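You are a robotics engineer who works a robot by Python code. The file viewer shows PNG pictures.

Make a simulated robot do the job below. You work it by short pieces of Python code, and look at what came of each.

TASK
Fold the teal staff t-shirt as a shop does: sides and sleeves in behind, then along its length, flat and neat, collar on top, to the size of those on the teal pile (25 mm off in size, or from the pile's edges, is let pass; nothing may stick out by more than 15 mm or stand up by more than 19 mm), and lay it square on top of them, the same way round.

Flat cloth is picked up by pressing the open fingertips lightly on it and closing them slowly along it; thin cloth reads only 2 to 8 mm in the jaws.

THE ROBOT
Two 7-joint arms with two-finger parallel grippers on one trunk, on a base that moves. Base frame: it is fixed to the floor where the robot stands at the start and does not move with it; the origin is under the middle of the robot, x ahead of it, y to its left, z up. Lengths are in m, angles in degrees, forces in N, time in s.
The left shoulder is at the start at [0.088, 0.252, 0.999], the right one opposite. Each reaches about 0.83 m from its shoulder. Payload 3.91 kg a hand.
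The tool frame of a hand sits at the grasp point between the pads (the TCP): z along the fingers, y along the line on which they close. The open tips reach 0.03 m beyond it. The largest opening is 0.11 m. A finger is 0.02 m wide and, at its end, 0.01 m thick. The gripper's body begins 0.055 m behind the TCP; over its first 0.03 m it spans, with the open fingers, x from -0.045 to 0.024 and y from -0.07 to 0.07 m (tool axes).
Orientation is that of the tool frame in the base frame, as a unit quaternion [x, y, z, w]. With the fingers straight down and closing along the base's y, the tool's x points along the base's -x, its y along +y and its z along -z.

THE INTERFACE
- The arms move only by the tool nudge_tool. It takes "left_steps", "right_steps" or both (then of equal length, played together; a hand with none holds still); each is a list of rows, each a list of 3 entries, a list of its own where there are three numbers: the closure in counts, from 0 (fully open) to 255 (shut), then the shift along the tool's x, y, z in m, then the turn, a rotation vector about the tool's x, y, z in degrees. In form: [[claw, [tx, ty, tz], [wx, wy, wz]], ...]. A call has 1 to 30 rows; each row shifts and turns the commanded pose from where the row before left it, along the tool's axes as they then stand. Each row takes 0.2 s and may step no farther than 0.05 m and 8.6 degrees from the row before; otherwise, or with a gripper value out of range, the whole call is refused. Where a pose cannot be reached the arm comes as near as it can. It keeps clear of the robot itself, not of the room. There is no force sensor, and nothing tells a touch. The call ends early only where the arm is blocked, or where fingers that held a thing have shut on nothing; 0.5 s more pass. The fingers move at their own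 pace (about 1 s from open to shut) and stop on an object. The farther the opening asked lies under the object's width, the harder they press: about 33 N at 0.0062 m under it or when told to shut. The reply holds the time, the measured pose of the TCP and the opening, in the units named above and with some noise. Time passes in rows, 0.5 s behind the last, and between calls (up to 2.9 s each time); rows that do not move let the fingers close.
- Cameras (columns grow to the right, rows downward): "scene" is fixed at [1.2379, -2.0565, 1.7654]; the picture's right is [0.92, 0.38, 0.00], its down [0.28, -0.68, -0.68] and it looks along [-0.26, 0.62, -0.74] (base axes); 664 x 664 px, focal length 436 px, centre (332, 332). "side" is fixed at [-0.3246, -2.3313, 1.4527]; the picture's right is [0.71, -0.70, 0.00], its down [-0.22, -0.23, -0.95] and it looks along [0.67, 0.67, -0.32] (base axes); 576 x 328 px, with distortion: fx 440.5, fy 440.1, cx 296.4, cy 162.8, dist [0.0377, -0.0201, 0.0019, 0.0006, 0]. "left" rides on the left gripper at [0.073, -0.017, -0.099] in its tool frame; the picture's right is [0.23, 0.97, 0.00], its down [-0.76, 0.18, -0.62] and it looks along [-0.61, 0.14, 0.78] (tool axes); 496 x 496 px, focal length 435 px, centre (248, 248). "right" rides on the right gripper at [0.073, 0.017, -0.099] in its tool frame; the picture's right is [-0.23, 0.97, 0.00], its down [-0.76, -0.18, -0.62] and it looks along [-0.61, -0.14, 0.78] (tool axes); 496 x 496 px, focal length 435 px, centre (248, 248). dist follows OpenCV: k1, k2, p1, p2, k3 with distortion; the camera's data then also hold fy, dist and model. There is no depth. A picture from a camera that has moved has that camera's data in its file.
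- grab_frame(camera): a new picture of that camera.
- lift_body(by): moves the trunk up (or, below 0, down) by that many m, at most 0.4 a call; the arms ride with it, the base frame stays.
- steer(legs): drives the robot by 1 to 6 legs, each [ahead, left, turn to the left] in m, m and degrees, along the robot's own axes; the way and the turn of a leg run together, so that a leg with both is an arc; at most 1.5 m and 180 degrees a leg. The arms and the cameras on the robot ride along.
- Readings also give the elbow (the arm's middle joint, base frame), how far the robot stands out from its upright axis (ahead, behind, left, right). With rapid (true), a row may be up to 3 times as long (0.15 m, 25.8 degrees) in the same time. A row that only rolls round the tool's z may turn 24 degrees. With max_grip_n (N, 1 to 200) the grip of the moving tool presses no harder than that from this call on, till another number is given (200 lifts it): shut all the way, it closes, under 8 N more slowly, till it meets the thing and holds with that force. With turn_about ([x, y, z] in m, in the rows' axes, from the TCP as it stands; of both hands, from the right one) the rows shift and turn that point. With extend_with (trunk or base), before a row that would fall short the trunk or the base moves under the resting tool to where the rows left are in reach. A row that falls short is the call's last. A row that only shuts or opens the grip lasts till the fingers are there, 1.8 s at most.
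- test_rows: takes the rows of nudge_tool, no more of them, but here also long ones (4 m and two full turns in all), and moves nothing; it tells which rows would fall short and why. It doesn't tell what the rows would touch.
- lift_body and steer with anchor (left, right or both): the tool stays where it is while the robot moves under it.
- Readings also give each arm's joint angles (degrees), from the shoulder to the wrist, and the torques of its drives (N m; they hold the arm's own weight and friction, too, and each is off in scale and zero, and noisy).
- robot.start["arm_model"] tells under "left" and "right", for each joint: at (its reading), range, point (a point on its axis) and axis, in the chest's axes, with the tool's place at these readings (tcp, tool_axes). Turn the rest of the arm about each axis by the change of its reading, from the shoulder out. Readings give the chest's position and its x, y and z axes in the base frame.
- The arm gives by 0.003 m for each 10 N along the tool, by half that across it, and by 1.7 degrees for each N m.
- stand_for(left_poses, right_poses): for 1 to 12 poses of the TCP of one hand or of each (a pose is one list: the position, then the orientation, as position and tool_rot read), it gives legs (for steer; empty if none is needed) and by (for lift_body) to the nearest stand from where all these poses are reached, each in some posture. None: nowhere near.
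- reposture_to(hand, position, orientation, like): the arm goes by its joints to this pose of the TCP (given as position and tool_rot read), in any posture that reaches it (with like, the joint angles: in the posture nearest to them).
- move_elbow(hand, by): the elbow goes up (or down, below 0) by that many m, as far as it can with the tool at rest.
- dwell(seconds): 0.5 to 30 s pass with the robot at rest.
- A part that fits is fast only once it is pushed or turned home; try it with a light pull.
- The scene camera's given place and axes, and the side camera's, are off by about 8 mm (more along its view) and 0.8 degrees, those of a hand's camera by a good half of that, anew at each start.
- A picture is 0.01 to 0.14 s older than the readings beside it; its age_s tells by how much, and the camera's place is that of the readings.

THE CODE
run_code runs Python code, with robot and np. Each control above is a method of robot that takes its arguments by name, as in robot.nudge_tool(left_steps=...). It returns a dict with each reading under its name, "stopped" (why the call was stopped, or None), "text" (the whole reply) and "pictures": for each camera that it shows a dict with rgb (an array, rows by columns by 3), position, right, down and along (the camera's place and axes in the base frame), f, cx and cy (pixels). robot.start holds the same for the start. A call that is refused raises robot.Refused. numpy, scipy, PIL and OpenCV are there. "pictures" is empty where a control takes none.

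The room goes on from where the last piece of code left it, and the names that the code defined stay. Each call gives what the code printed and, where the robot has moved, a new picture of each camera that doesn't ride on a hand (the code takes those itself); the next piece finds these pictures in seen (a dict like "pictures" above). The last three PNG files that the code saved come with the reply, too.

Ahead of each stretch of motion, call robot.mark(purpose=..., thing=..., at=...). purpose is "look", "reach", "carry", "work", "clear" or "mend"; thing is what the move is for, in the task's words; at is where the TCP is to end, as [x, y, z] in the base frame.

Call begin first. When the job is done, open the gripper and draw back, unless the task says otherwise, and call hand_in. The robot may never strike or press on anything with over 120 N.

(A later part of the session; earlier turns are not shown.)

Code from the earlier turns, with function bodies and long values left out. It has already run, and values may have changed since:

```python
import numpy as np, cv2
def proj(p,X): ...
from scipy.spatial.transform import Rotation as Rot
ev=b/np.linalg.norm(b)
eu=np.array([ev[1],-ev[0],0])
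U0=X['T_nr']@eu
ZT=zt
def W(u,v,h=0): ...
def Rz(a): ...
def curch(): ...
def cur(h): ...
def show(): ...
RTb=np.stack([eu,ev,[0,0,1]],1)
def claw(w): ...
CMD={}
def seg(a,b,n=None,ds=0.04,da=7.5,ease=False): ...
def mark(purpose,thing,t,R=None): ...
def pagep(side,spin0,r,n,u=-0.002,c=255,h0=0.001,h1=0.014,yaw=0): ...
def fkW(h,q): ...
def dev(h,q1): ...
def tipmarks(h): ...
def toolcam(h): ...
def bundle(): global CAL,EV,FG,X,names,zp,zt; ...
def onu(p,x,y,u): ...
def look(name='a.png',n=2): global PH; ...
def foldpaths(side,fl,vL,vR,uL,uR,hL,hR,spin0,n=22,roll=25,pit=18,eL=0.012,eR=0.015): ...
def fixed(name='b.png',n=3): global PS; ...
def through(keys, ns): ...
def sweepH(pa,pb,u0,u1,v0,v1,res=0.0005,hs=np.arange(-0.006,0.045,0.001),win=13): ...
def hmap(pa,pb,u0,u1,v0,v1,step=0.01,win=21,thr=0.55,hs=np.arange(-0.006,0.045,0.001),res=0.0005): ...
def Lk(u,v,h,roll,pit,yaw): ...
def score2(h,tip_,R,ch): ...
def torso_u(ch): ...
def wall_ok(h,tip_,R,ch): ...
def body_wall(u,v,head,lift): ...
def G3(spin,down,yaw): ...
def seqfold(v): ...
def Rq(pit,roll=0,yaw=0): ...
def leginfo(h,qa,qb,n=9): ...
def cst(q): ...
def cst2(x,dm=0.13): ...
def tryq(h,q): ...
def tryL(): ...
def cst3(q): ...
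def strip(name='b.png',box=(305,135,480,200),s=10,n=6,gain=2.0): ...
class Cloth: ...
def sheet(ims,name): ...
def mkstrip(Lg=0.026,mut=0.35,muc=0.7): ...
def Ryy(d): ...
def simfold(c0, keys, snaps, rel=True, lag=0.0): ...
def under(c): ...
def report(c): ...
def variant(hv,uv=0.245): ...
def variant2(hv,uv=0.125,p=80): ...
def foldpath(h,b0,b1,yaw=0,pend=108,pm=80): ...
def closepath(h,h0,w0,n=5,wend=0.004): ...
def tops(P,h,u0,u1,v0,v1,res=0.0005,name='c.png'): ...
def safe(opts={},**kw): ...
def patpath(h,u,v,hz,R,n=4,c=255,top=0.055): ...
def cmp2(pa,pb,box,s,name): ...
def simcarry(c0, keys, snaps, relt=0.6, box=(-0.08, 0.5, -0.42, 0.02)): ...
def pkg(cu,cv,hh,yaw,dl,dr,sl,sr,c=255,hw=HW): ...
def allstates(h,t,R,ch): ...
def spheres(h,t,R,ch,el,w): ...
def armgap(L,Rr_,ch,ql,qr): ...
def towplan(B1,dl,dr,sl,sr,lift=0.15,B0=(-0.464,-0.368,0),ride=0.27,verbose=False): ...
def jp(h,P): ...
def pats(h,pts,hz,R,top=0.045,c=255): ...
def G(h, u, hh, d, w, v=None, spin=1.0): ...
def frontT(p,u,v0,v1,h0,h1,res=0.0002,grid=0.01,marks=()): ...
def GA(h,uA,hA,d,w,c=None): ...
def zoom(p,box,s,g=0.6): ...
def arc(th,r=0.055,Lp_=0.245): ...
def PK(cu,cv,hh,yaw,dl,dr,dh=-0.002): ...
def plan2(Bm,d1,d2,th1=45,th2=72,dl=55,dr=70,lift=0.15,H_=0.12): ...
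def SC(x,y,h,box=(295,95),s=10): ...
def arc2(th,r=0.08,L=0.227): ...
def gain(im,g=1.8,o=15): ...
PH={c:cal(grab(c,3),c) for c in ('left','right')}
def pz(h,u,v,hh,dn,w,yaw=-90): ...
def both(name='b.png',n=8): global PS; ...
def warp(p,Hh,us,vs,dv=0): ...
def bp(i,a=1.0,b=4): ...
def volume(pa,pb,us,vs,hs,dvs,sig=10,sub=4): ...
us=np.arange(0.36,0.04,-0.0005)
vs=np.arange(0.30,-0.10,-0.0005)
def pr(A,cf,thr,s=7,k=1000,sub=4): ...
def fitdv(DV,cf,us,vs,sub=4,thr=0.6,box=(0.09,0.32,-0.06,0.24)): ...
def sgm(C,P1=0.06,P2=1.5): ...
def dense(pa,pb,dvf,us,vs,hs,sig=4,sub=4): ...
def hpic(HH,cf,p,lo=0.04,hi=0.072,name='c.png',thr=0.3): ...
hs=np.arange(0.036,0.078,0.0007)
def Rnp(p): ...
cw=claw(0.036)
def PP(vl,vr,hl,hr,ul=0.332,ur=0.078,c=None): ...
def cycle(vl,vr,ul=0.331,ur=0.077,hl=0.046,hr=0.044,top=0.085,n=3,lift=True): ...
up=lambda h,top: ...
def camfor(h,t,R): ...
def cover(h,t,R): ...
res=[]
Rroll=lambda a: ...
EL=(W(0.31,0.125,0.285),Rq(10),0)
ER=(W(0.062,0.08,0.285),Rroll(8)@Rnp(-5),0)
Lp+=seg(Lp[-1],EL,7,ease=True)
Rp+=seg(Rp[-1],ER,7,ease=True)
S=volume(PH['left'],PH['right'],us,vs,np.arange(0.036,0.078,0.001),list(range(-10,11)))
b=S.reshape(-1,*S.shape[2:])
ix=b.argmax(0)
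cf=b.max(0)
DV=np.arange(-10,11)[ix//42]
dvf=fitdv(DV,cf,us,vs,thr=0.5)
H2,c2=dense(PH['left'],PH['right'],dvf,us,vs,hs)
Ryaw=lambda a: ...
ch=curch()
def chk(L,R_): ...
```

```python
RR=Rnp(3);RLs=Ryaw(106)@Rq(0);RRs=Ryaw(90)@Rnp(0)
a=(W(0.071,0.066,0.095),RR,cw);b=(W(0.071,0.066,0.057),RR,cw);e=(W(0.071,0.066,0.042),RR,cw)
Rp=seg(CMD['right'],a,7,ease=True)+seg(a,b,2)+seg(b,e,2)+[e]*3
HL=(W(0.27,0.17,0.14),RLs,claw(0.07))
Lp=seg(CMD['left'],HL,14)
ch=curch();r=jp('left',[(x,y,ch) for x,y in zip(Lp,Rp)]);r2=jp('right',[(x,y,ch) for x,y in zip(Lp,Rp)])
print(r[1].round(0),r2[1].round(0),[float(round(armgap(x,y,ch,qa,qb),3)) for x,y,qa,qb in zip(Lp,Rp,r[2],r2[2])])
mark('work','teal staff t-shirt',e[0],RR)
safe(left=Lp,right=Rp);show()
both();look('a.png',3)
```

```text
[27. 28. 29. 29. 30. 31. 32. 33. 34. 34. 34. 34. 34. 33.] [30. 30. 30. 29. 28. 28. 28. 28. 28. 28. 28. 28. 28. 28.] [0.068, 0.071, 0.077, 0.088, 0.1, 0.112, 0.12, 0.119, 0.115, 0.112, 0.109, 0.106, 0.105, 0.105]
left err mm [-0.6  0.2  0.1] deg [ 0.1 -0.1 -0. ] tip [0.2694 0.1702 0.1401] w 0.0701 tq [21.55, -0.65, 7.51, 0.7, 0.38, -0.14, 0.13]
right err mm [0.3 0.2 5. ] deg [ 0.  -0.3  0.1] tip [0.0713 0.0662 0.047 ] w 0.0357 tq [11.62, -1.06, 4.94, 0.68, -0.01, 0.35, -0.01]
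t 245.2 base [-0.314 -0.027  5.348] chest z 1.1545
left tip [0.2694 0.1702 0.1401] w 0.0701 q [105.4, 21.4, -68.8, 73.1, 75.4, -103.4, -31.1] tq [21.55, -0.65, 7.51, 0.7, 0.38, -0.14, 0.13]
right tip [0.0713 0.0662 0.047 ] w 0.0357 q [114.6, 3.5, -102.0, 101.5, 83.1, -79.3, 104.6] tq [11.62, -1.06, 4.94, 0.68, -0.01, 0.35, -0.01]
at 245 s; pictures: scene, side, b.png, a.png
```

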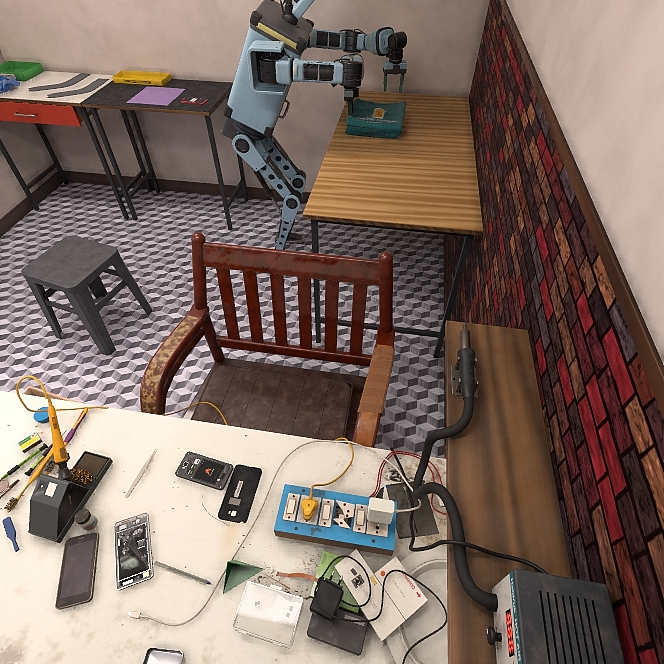

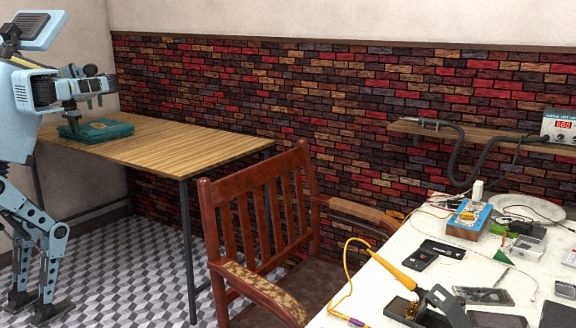

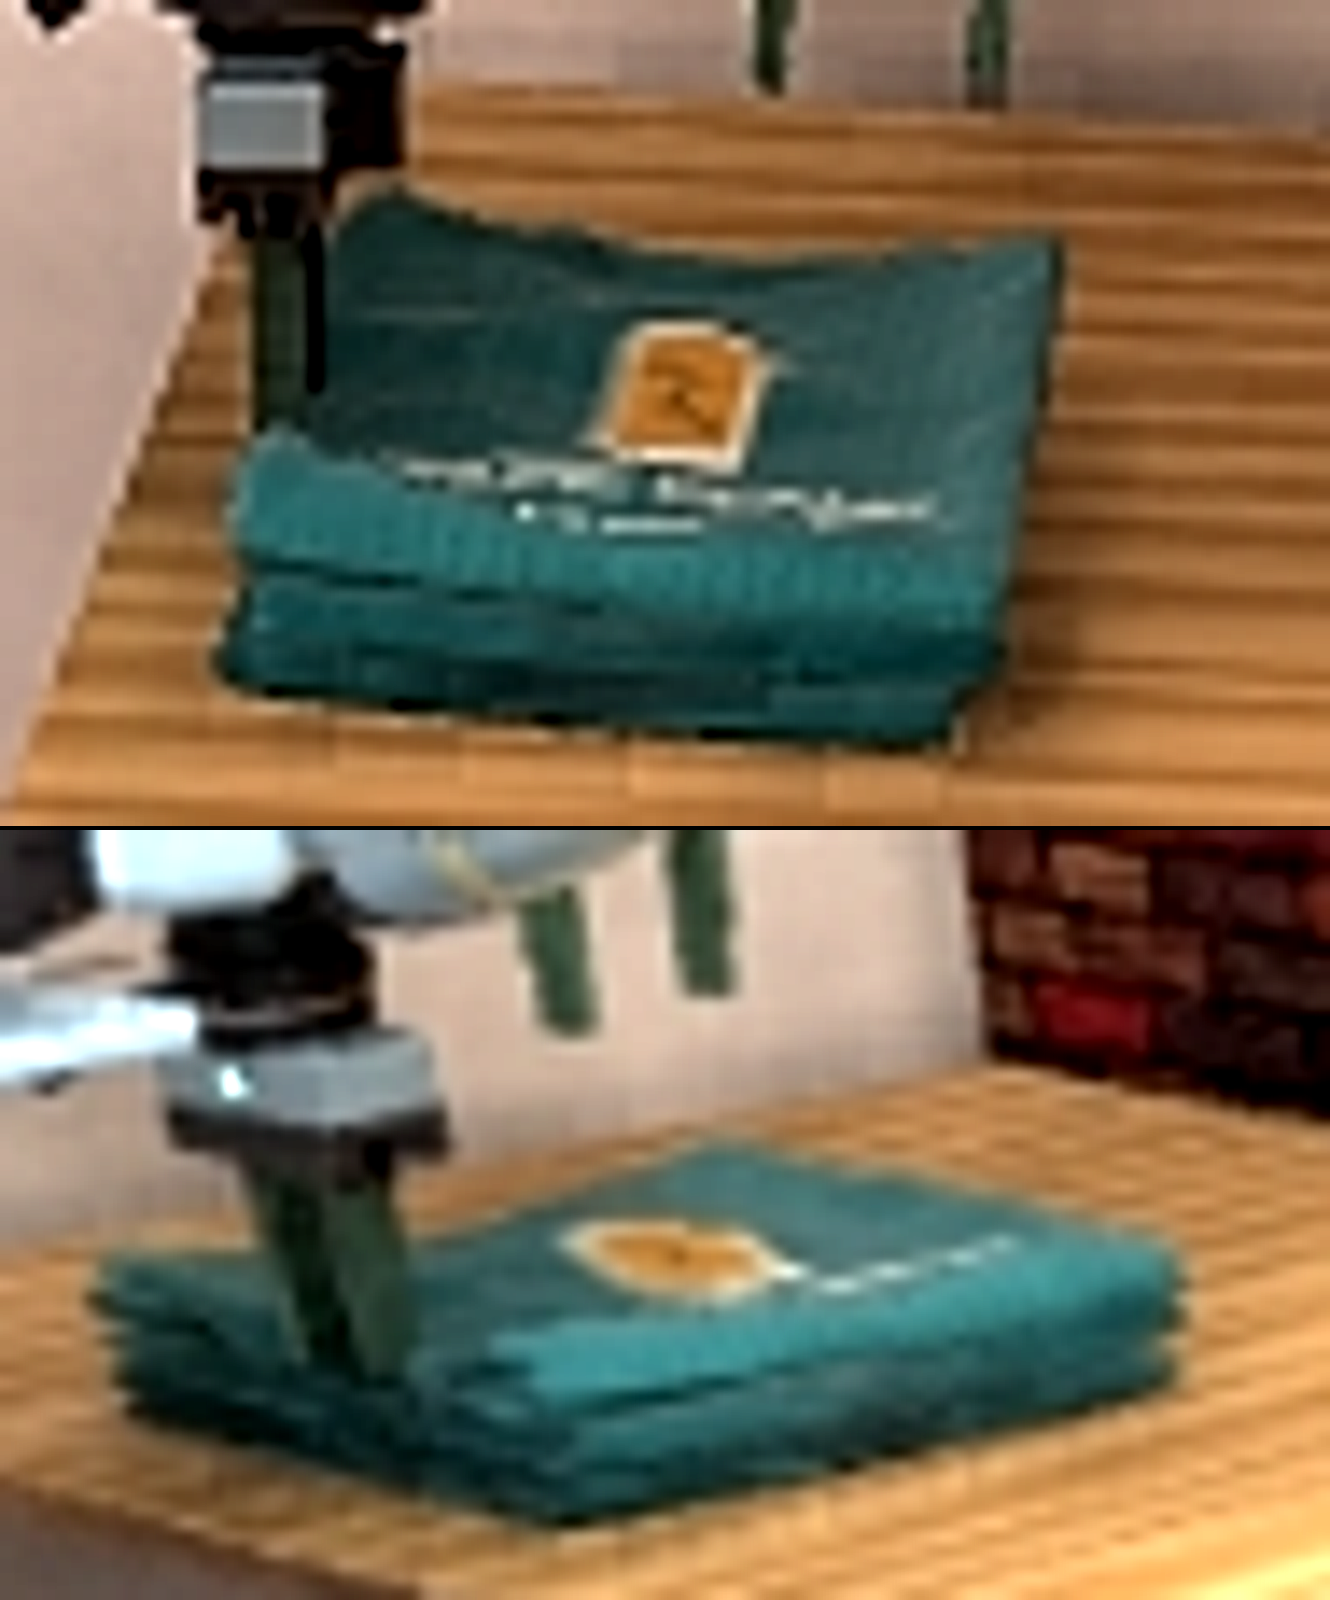

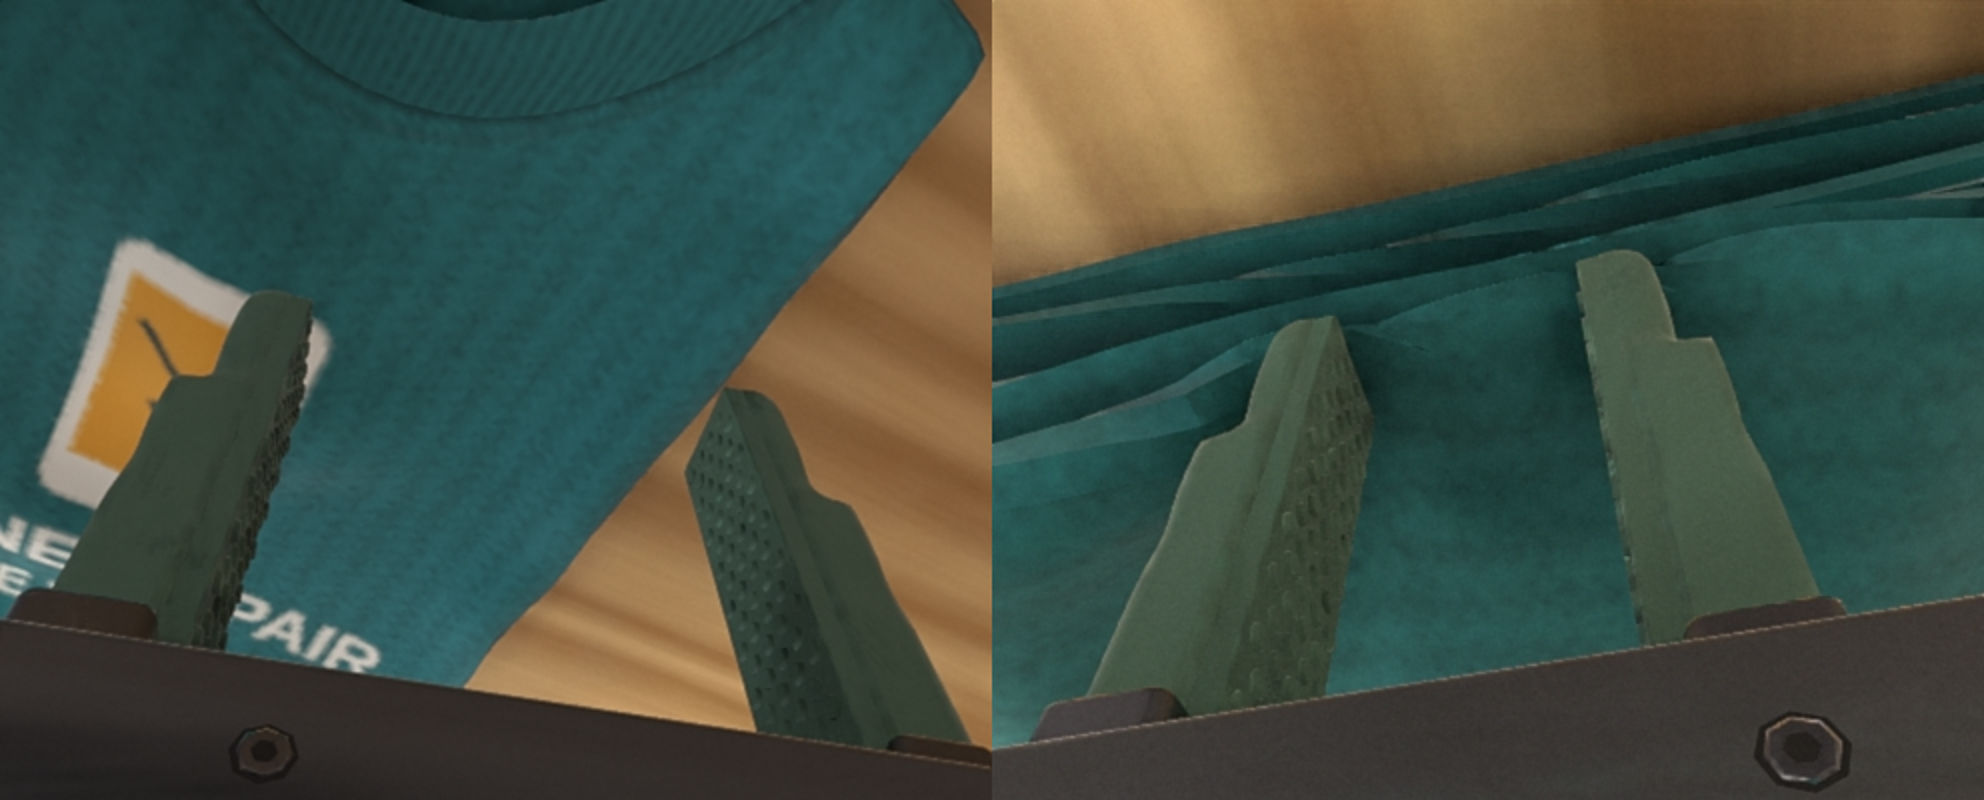

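```python
c2_=claw(0.028);cl=claw(0.07)
Rp=up('right',0.09)[::2]
a=(W(0.099,-0.044,0.09),RRs,c2_);b=(W(0.099,-0.044,0.058),RRs,c2_);e=(W(0.099,-0.044,0.0425),RRs,c2_)
Rp+=seg(Rp[-1],a,12)+seg(a,b,2)+seg(b,e,2)+[e]*3
a=(W(0.166,0.126,0.09),RLs,cl);b=(W(0.166,0.126,0.06),RLs,cl);e=(W(0.166,0.126,0.047),RLs,cl)
Lp=[CMD['left']]*7+seg(CMD['left'],a,7,ease=True)+seg(a,b,2)+seg(b,e,2)+[e]*3
ch=curch();r=jp('left',[(x,y,ch) for x,y in zip(Lp,Rp)]);r2=jp('right',[(x,y,ch) for x,y in zip(Lp,Rp)])
g=[float(round(armgap(x,y,ch,qa,qb),3)) for x,y,qa,qb in zip(Lp,Rp,r[2],r2[2])];print(r[1].round(0),r2[1].round(0),g)
assert min(g)>0.03
mark('work','teal staff t-shirt',Rp[-1][0],RRs)
safe(left=Lp,right=Rp);show()
both();look('a.png',3)
```

```text
[33. 33. 33. 33. 33. 33. 33. 34. 35. 36. 37. 38. 38. 38. 39. 40. 40. 40.
 40. 40. 40.] [27. 27. 28. 30. 32. 34. 35. 35. 34. 33. 32. 32. 31. 31. 31. 32. 32. 32.
 32. 32. 32.] [0.104, 0.101, 0.105, 0.108, 0.111, 0.115, 0.119, 0.113, 0.104, 0.094, 0.085, 0.08, 0.079, 0.079, 0.079, 0.079, 0.079, 0.079, 0.079, 0.079, 0.079]
left err mm [-0.5 -0.3  2.8] deg [ 0.  -0.2  0.1] tip [0.1655 0.1257 0.0498] w 0.0701 tq [15.37, -0.45, 5.79, 0.49, 0.44, 0.0, 0.18]
right err mm [-0.4  0.6  5.5] deg [ 0.3 -0.2 -0. ] tip [ 0.0986 -0.0434  0.048 ] w 0.027 tq [11.83, -0.06, 4.55, 0.92, -0.12, 0.07, -0.02]
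t 249.5 base [-0.314 -0.027  5.348] chest z 1.1541
left tip [0.1655 0.1257 0.0498] w 0.0701 q [96.0, 27.9, -76.6, 99.3, 73.2, -96.3, -11.1] tq [15.37, -0.45, 5.79, 0.49, 0.44, 0.0, 0.18]
right tip [ 0.0986 -0.0434  0.048 ] w 0.027 q [115.6, 23.0, -103.0, 112.3, 84.5, -77.9, 5.2] tq [11.83, -0.06, 4.55, 0.92, -0.12, 0.07, -0.02]
at 251 s; pictures: scene, side, b.png, a.png
```

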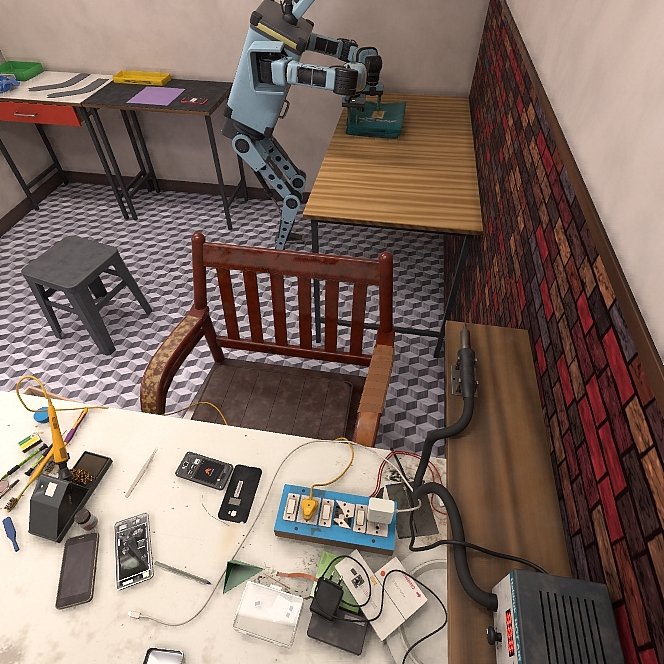

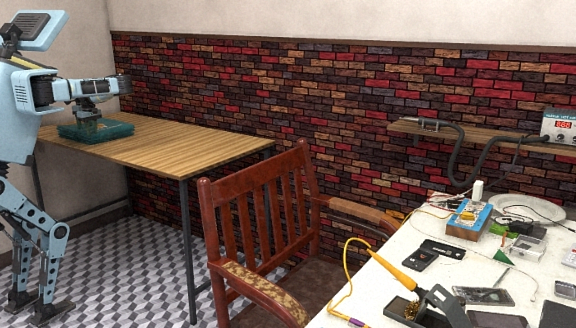

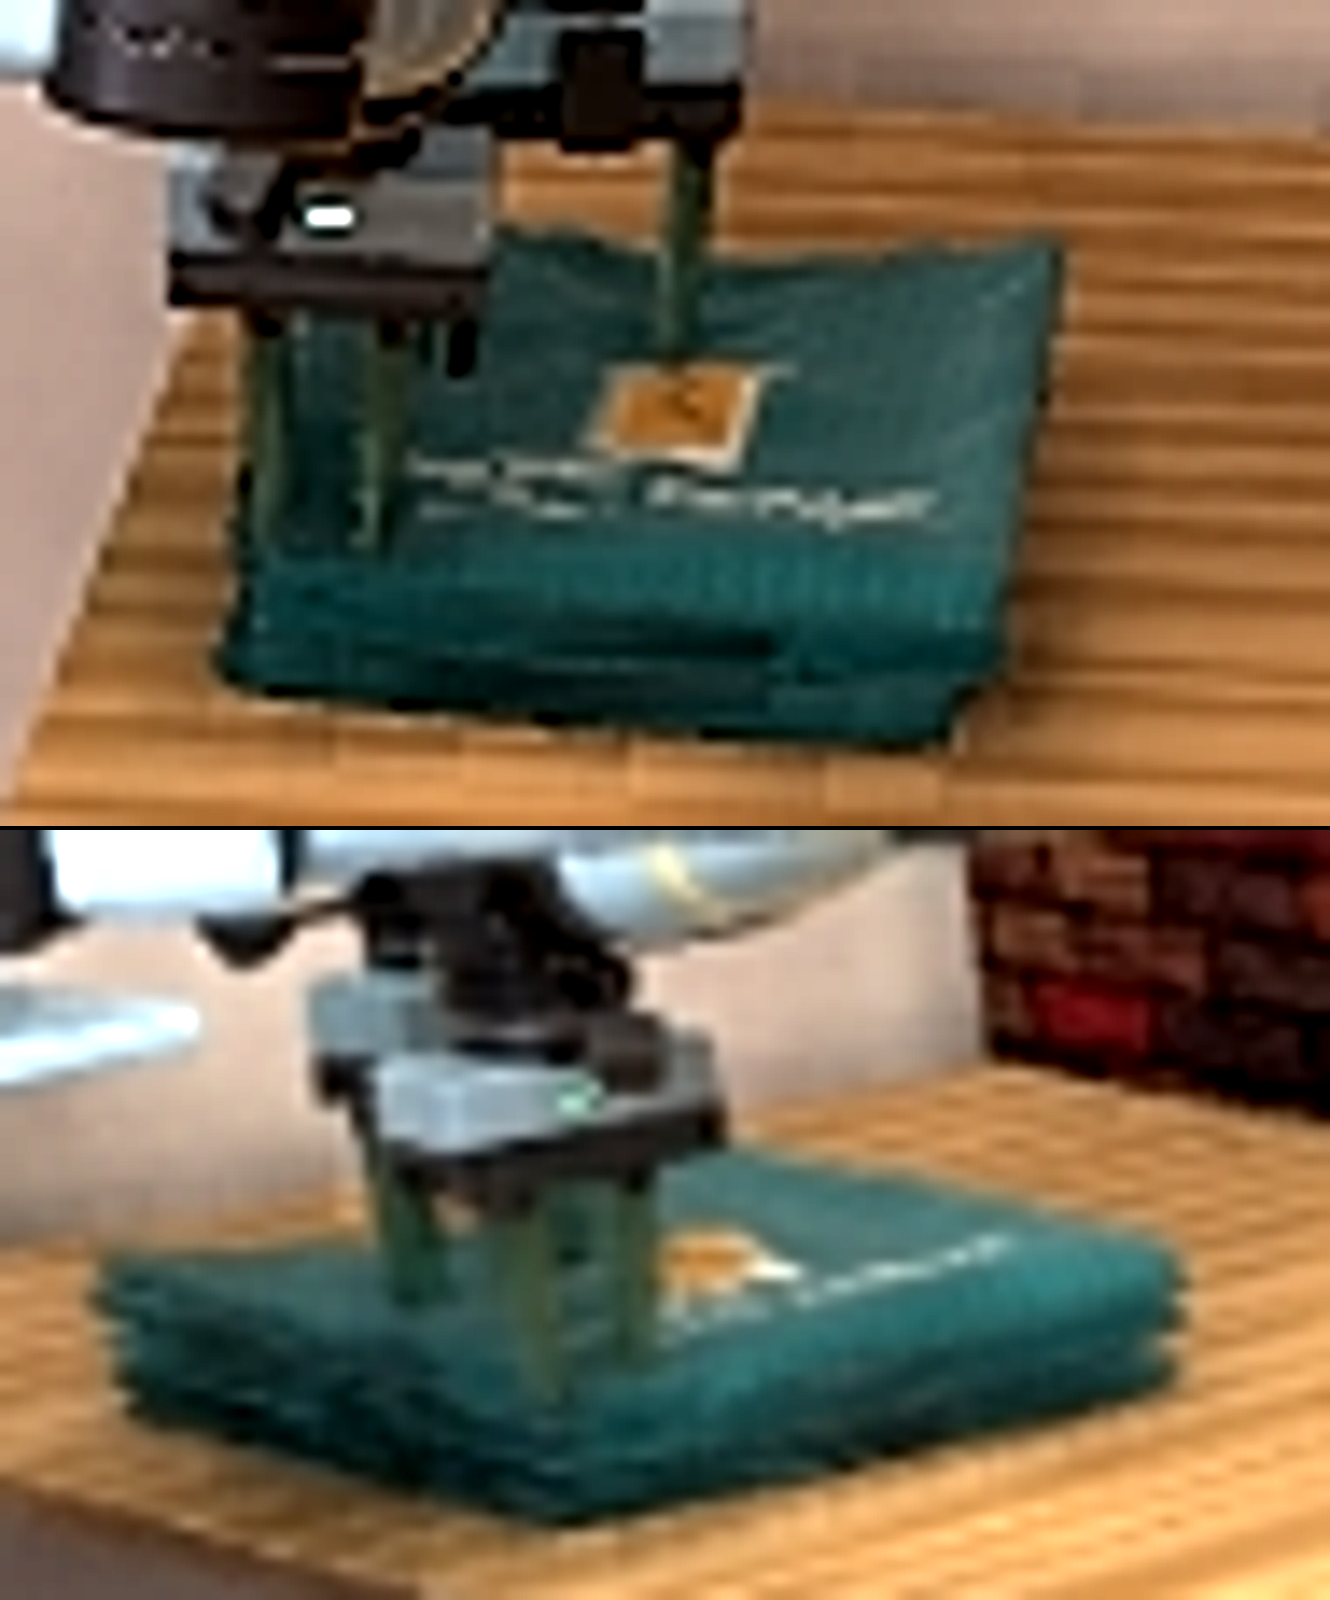

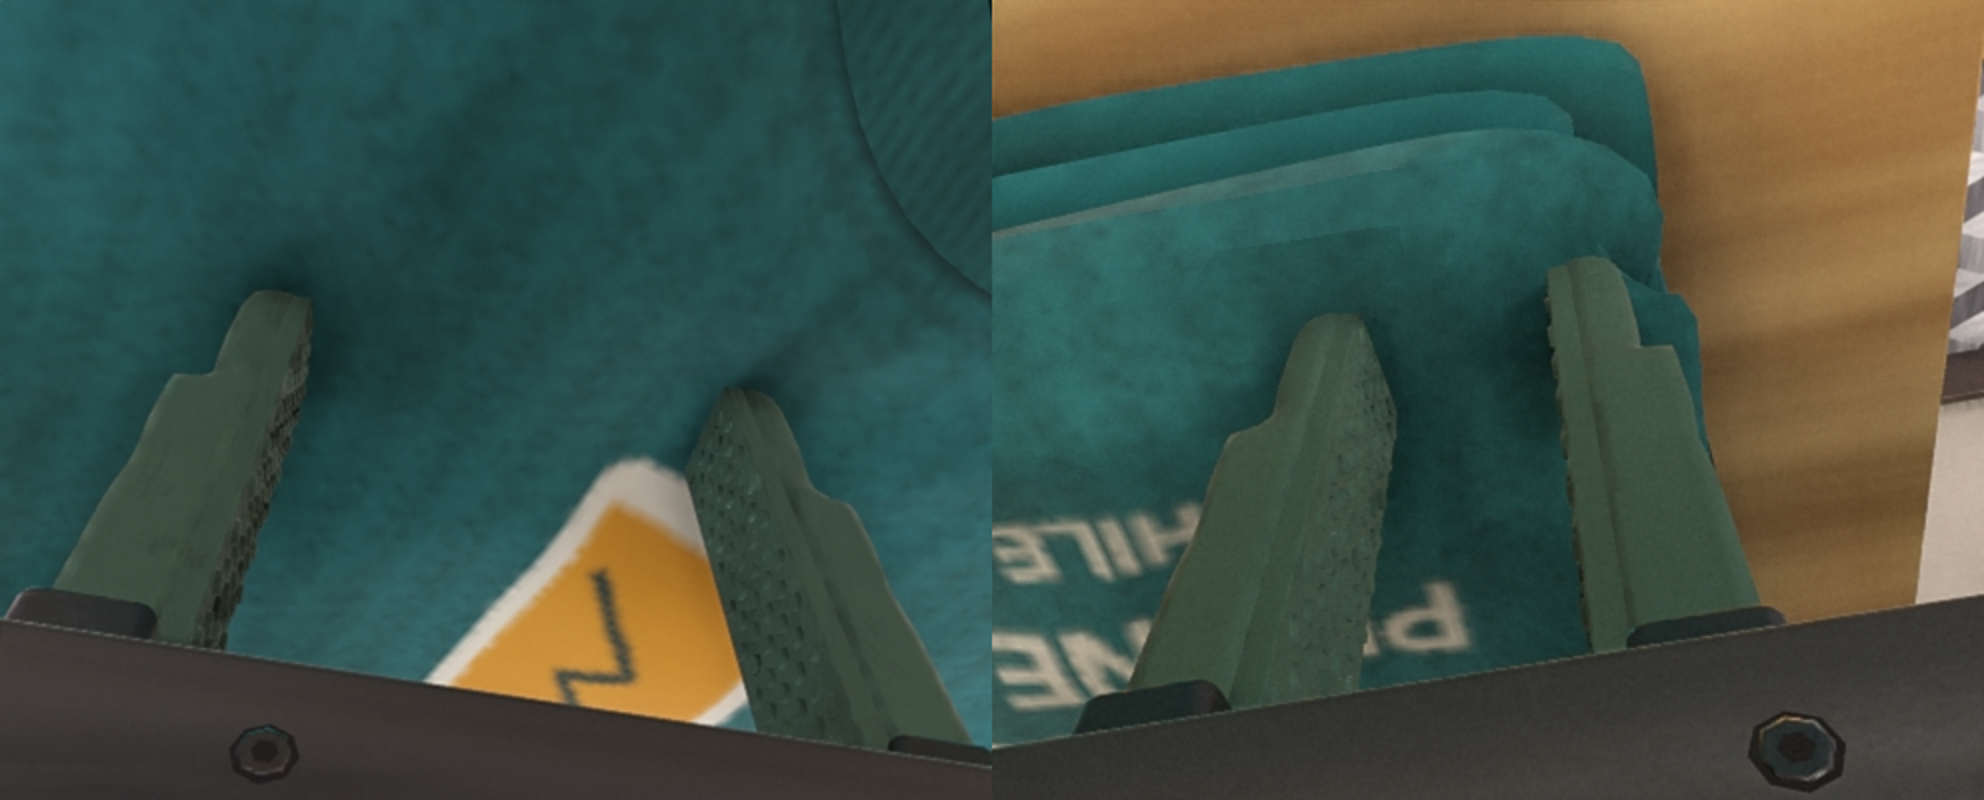

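```python
ch=curch();Rpit=lambda a:RTb@Rot.from_euler('y',a,degrees=True).as_matrix()@RTb.T
best={}
for h,R0_,UU,VV,ros in (('left',Ryaw(95)@Rq(0),(0.18,0.21,0.24),(0.18,0.21,0.24),(0,5,10)),('right',RRs,(0.14,0.17,0.2),(-0.05,-0.02,0.01),(0,-5,-10))):
    B_=[]
    for u in UU:
      for v in VV:
        for ro in ros:
          for pt in (0,-8):
            L=(W(u,v,0.30),Rpit(pt)@Rroll(ro)@R0_,0);s,q=wall_ok(h,L[0],L[1],ch)
            if q is not None and s.max()>16: B_.append((cover(h,L[0],L[1]),s.max(),u,v,ro,pt,L))
    B_.sort(key=lambda x:(-x[0],-x[1]));best[h]=B_
    for x in B_[:5]: print(h,np.round(x[:6],2))
chk(best['left'][0][-1],best['right'][0][-1])
```

```text
left [ 0.96 19.78  0.18  0.24  0.    0.  ]
left [ 0.93 21.32  0.21  0.24  0.    0.  ]
left [ 0.93 20.08  0.18  0.21  5.    0.  ]
left [ 0.92 20.4   0.18  0.21  5.   -8.  ]
left [ 0.92 19.02  0.21  0.21  5.    0.  ]
right [ 0.92 23.78  0.14 -0.05  0.    0.  ]
right [ 0.92 22.37  0.17 -0.05  0.    0.  ]
right [ 0.9  21.93  0.14 -0.05  0.   -8.  ]
right [ 0.9  19.52  0.14 -0.02 -5.    0.  ]
right [ 0.89 23.99  0.17 -0.05  0.   -8.  ]
19 [ 150.   38. -109.   91.  116.  -93.  -41.] 23 [146.  22. -97.  98. 118. -91. -11.] 0.189
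at 251 s; pictures: none, as the robot has not moved
```

```python
EL=(W(0.19,0.235,0.295),Ryaw(95)@Rq(0),0);ER=(W(0.15,-0.048,0.295),RRs,0)
Lp=up('left',0.10);Rp=up('right',0.10)
Lp+=seg(Lp[-1],EL,7,ease=True);Rp+=seg(Rp[-1],ER,7,ease=True)
mark('clear','teal staff t-shirt',W(0.17,0.09,0.325))
safe(left=Lp,right=Rp);show()
both();look('a.png',8);PUP3=PH
def warp2(p,h,us,vs,du=0,dv=0):
    Uu,Vv=np.meshgrid(us,vs,indexing='ij')
    Xw=(U0+Uu+du).ravel()[:,None]*eu+(Vv+dv).ravel()[:,None]*ev+np.array([0,0,ZT+h])
    uv=proj(p,Xw).reshape(*Uu.shape,2).astype(np.float32)
    g=np.log(p['rgb'].astype(np.float32)[...,1:].mean(2)+5)
    ok=(uv[...,0]>1)&(uv[...,0]<494)&(uv[...,1]>1)&(uv[...,1]<494)
    return cv2.remap(g,uv[...,0],uv[...,1],cv2.INTER_CUBIC,borderMode=cv2.BORDER_REPLICATE),ok
def denseU(pa,pb):
    h1=np.arange(0.036,0.078,0.001);ds=np.arange(-12,13);S=[]
    for h in h1:
        a,oa=warp2(pa,h,us,vs);b,ob=warp2(pb,h,us,vs);a=bp(a)*oa;b=bp(b)*ob
        S.append([cv2.GaussianBlur((a*np.roll(b,d,0)).astype(np.float32),(0,0),10)[::4,::4] for d in ds])
    S=np.array(S);b=S.reshape(-1,*S.shape[2:]);ix=b.argmax(0);duf=fitdv(ds[ix%len(ds)],b.max(0),us,vs,thr=0.5);C=[]
    for h in hs:
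        a,oa=warp2(pa,h,us,vs);b,ob=warp2(pb,h,us,vs,du=duf)
        C.append(cv2.GaussianBlur((bp(a)*oa*bp(b)*ob).astype(np.float32),(0,0),4)[::4,::4])
    C=np.array(C);k=sgm(1-np.clip(C,-0.2,1)).argmin(0)
    return hs[k],cv2.GaussianBlur(np.take_along_axis(C,k[None],0)[0],(0,0),1.5)
H3,c3=denseU(PH['left'],PH['right'])
pr(H3,c3,0.3);hpic(H3,c3,PH['left'])
```

```text
left err mm [0.2 0.2 0.4] deg [ 0.  -0.2 -0. ] tip [0.1902 0.2352 0.2954] w 0.11 tq [17.96, -2.31, 7.96, -2.42, 0.22, -0.07, 0.18]
right err mm [ 0.5 -0.   0.1] deg [-0.   0.2 -0.1] tip [ 0.1505 -0.048   0.2951] w 0.11 tq [17.42, -0.17, 8.98, -1.71, -0.1, -0.05, 0.04]
t 253.2 base [-0.314 -0.027  5.348] chest z 1.1547
left tip [0.1902 0.2352 0.2954] w 0.11 q [133.7, 38.4, -86.5, 89.6, 104.3, -104.4, -36.8] tq [17.96, -2.31, 7.96, -2.42, 0.22, -0.07, 0.18]
right tip [ 0.1505 -0.048   0.2951] w 0.11 q [136.5, 22.0, -86.6, 95.9, 110.3, -99.0, -8.9] tq [17.42, -0.17, 8.98, -1.71, -0.1, -0.05, 0.04]
      294 280 266 252 238 224 210 196 182 168 154 140 126 112  98  84  70  56  42  28  14   0 -14 -28 -42 -56 -70 -84 -98
0.354  49  74  56  75  78  78  43  73  74  75  65  42  78   .  68  64  77  37  66  67  74  74  58  72   .  40   .   .   .
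0.340  65  74  56  60  63  63  65  69  65  50  64  68  78  66  65  65  64  60  63  60  63  63  62  36  63  60  53   .   .
0.326  65  74  56  59  62  61  60  60  63  63  64  64  64  65  64  62  62  63  64  64  63  64  63  64  65  63  52  56  43
0.312  65  74  56  53  57  58  57  57  58  58  57  58  58  58  58  57  57  58  59  58  58  58  59  61  65  65  63  74  74
0.298  65  37  36  53  56  56  56  56  56  56  56  56  56  56  56  56  56  56  56  56  56  57  58  61  65  67  69  70   .
0.284   .  74  46  54  56  56  56  56  56  56  56  56  56  56  56  56  56  56  56  56  56  56  57  60  65  67  64  49   .
0.270   .  52  45  47  61  56  56  56  56  56  56  56  56  57  59  57  56  56  56  56  56  56  56  60  65  67  61  75   .
0.256   .   .  65  59  56  54  56  56  57  56  56  57  57  58  61  62  58  56  56  56  56  56  56  59  65  67  57  70   .
0.242   .   .  65   .  53  53  51  55  56  56  56  57  60  60  60  63  57  57  56  55  56  56  56  58  64  66  56  70   .
0.228   .   .  53   .  50  52  48  51  54  55  57  60  63  66  78  78  78  60  58  39  56  56  55  58  63  65  54   .   .
0.214   .   .  66   .  49  51  47  46  53  60  60  64  66  66  46  64  60  75  58  39  59  57  56  57  61  64  52   .   .
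0.200   .   .   .  46  50  49  46  50  52  57  64  65  65  65  63  61   .   .  57  59  45  60  77  57  59  63  52   .   .
0.186   .   .   .  46  50  49  47  51  53  60  64  64  62  60  60  58  57  57  57  59  62  61  57  57  59  63   .   .   .
0.172   .   .   .  64  51  48  50  51  57  60  60  60  60  59  58  58  58  58  58  60  62  61  58  59  61  64   .   .   .
0.158   .   .   .   .  57  55  53  56  58  58  59  62  61  61  60  59  59  60  60  60  60  58  58  61  65  65   .   .   .
0.144   .   .   .   .  58  58  57  58  58  58  59  63  65  65  63  62  63  62  61  59  58  58  59  63  68  67   .   .   .
0.130   .   .   .   .  60  60  58  58  58  58  58  61  66  67  65  64  63  60  59  58  58  58  60  64  69  73   .   .   .
0.116   .   .   .   .   .  60  58  58  58  58  58  60  64  66  65  63  60  59  58  58  58  58  61  66  70   .   .   .   .
0.102   .   .   .   .   .  63  60  59  59  59  59  60  62  64  63  62  61  60  60  60  60  62  65  69  71   .   .   .   .
0.088   .   .   .   .   .  65  64  64  64  63  62  63  64  65  42  42  66  69  67  67  66  65  69  72  72   .   .   .   .
0.074   .   .   .   .   .   .  70  68  67  66  66  67  67  65   .  42  63  51  56   .  57  71  50  72   .   .   .   .   .
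0.060   .   .   .   .   .   .  40  51  67  48  60  60  59  37  37  40   .  51   .  60  53  50  51  70   .   .   .   .   .
0.046   .   .   .   .   .   .  76  75  69  48  74  41  56  52  56   .   .  70  70   .  70  52  45  67   .   .   .   .   .
at 253 s; pictures: scene, side, b.png, a.png, c.png
```

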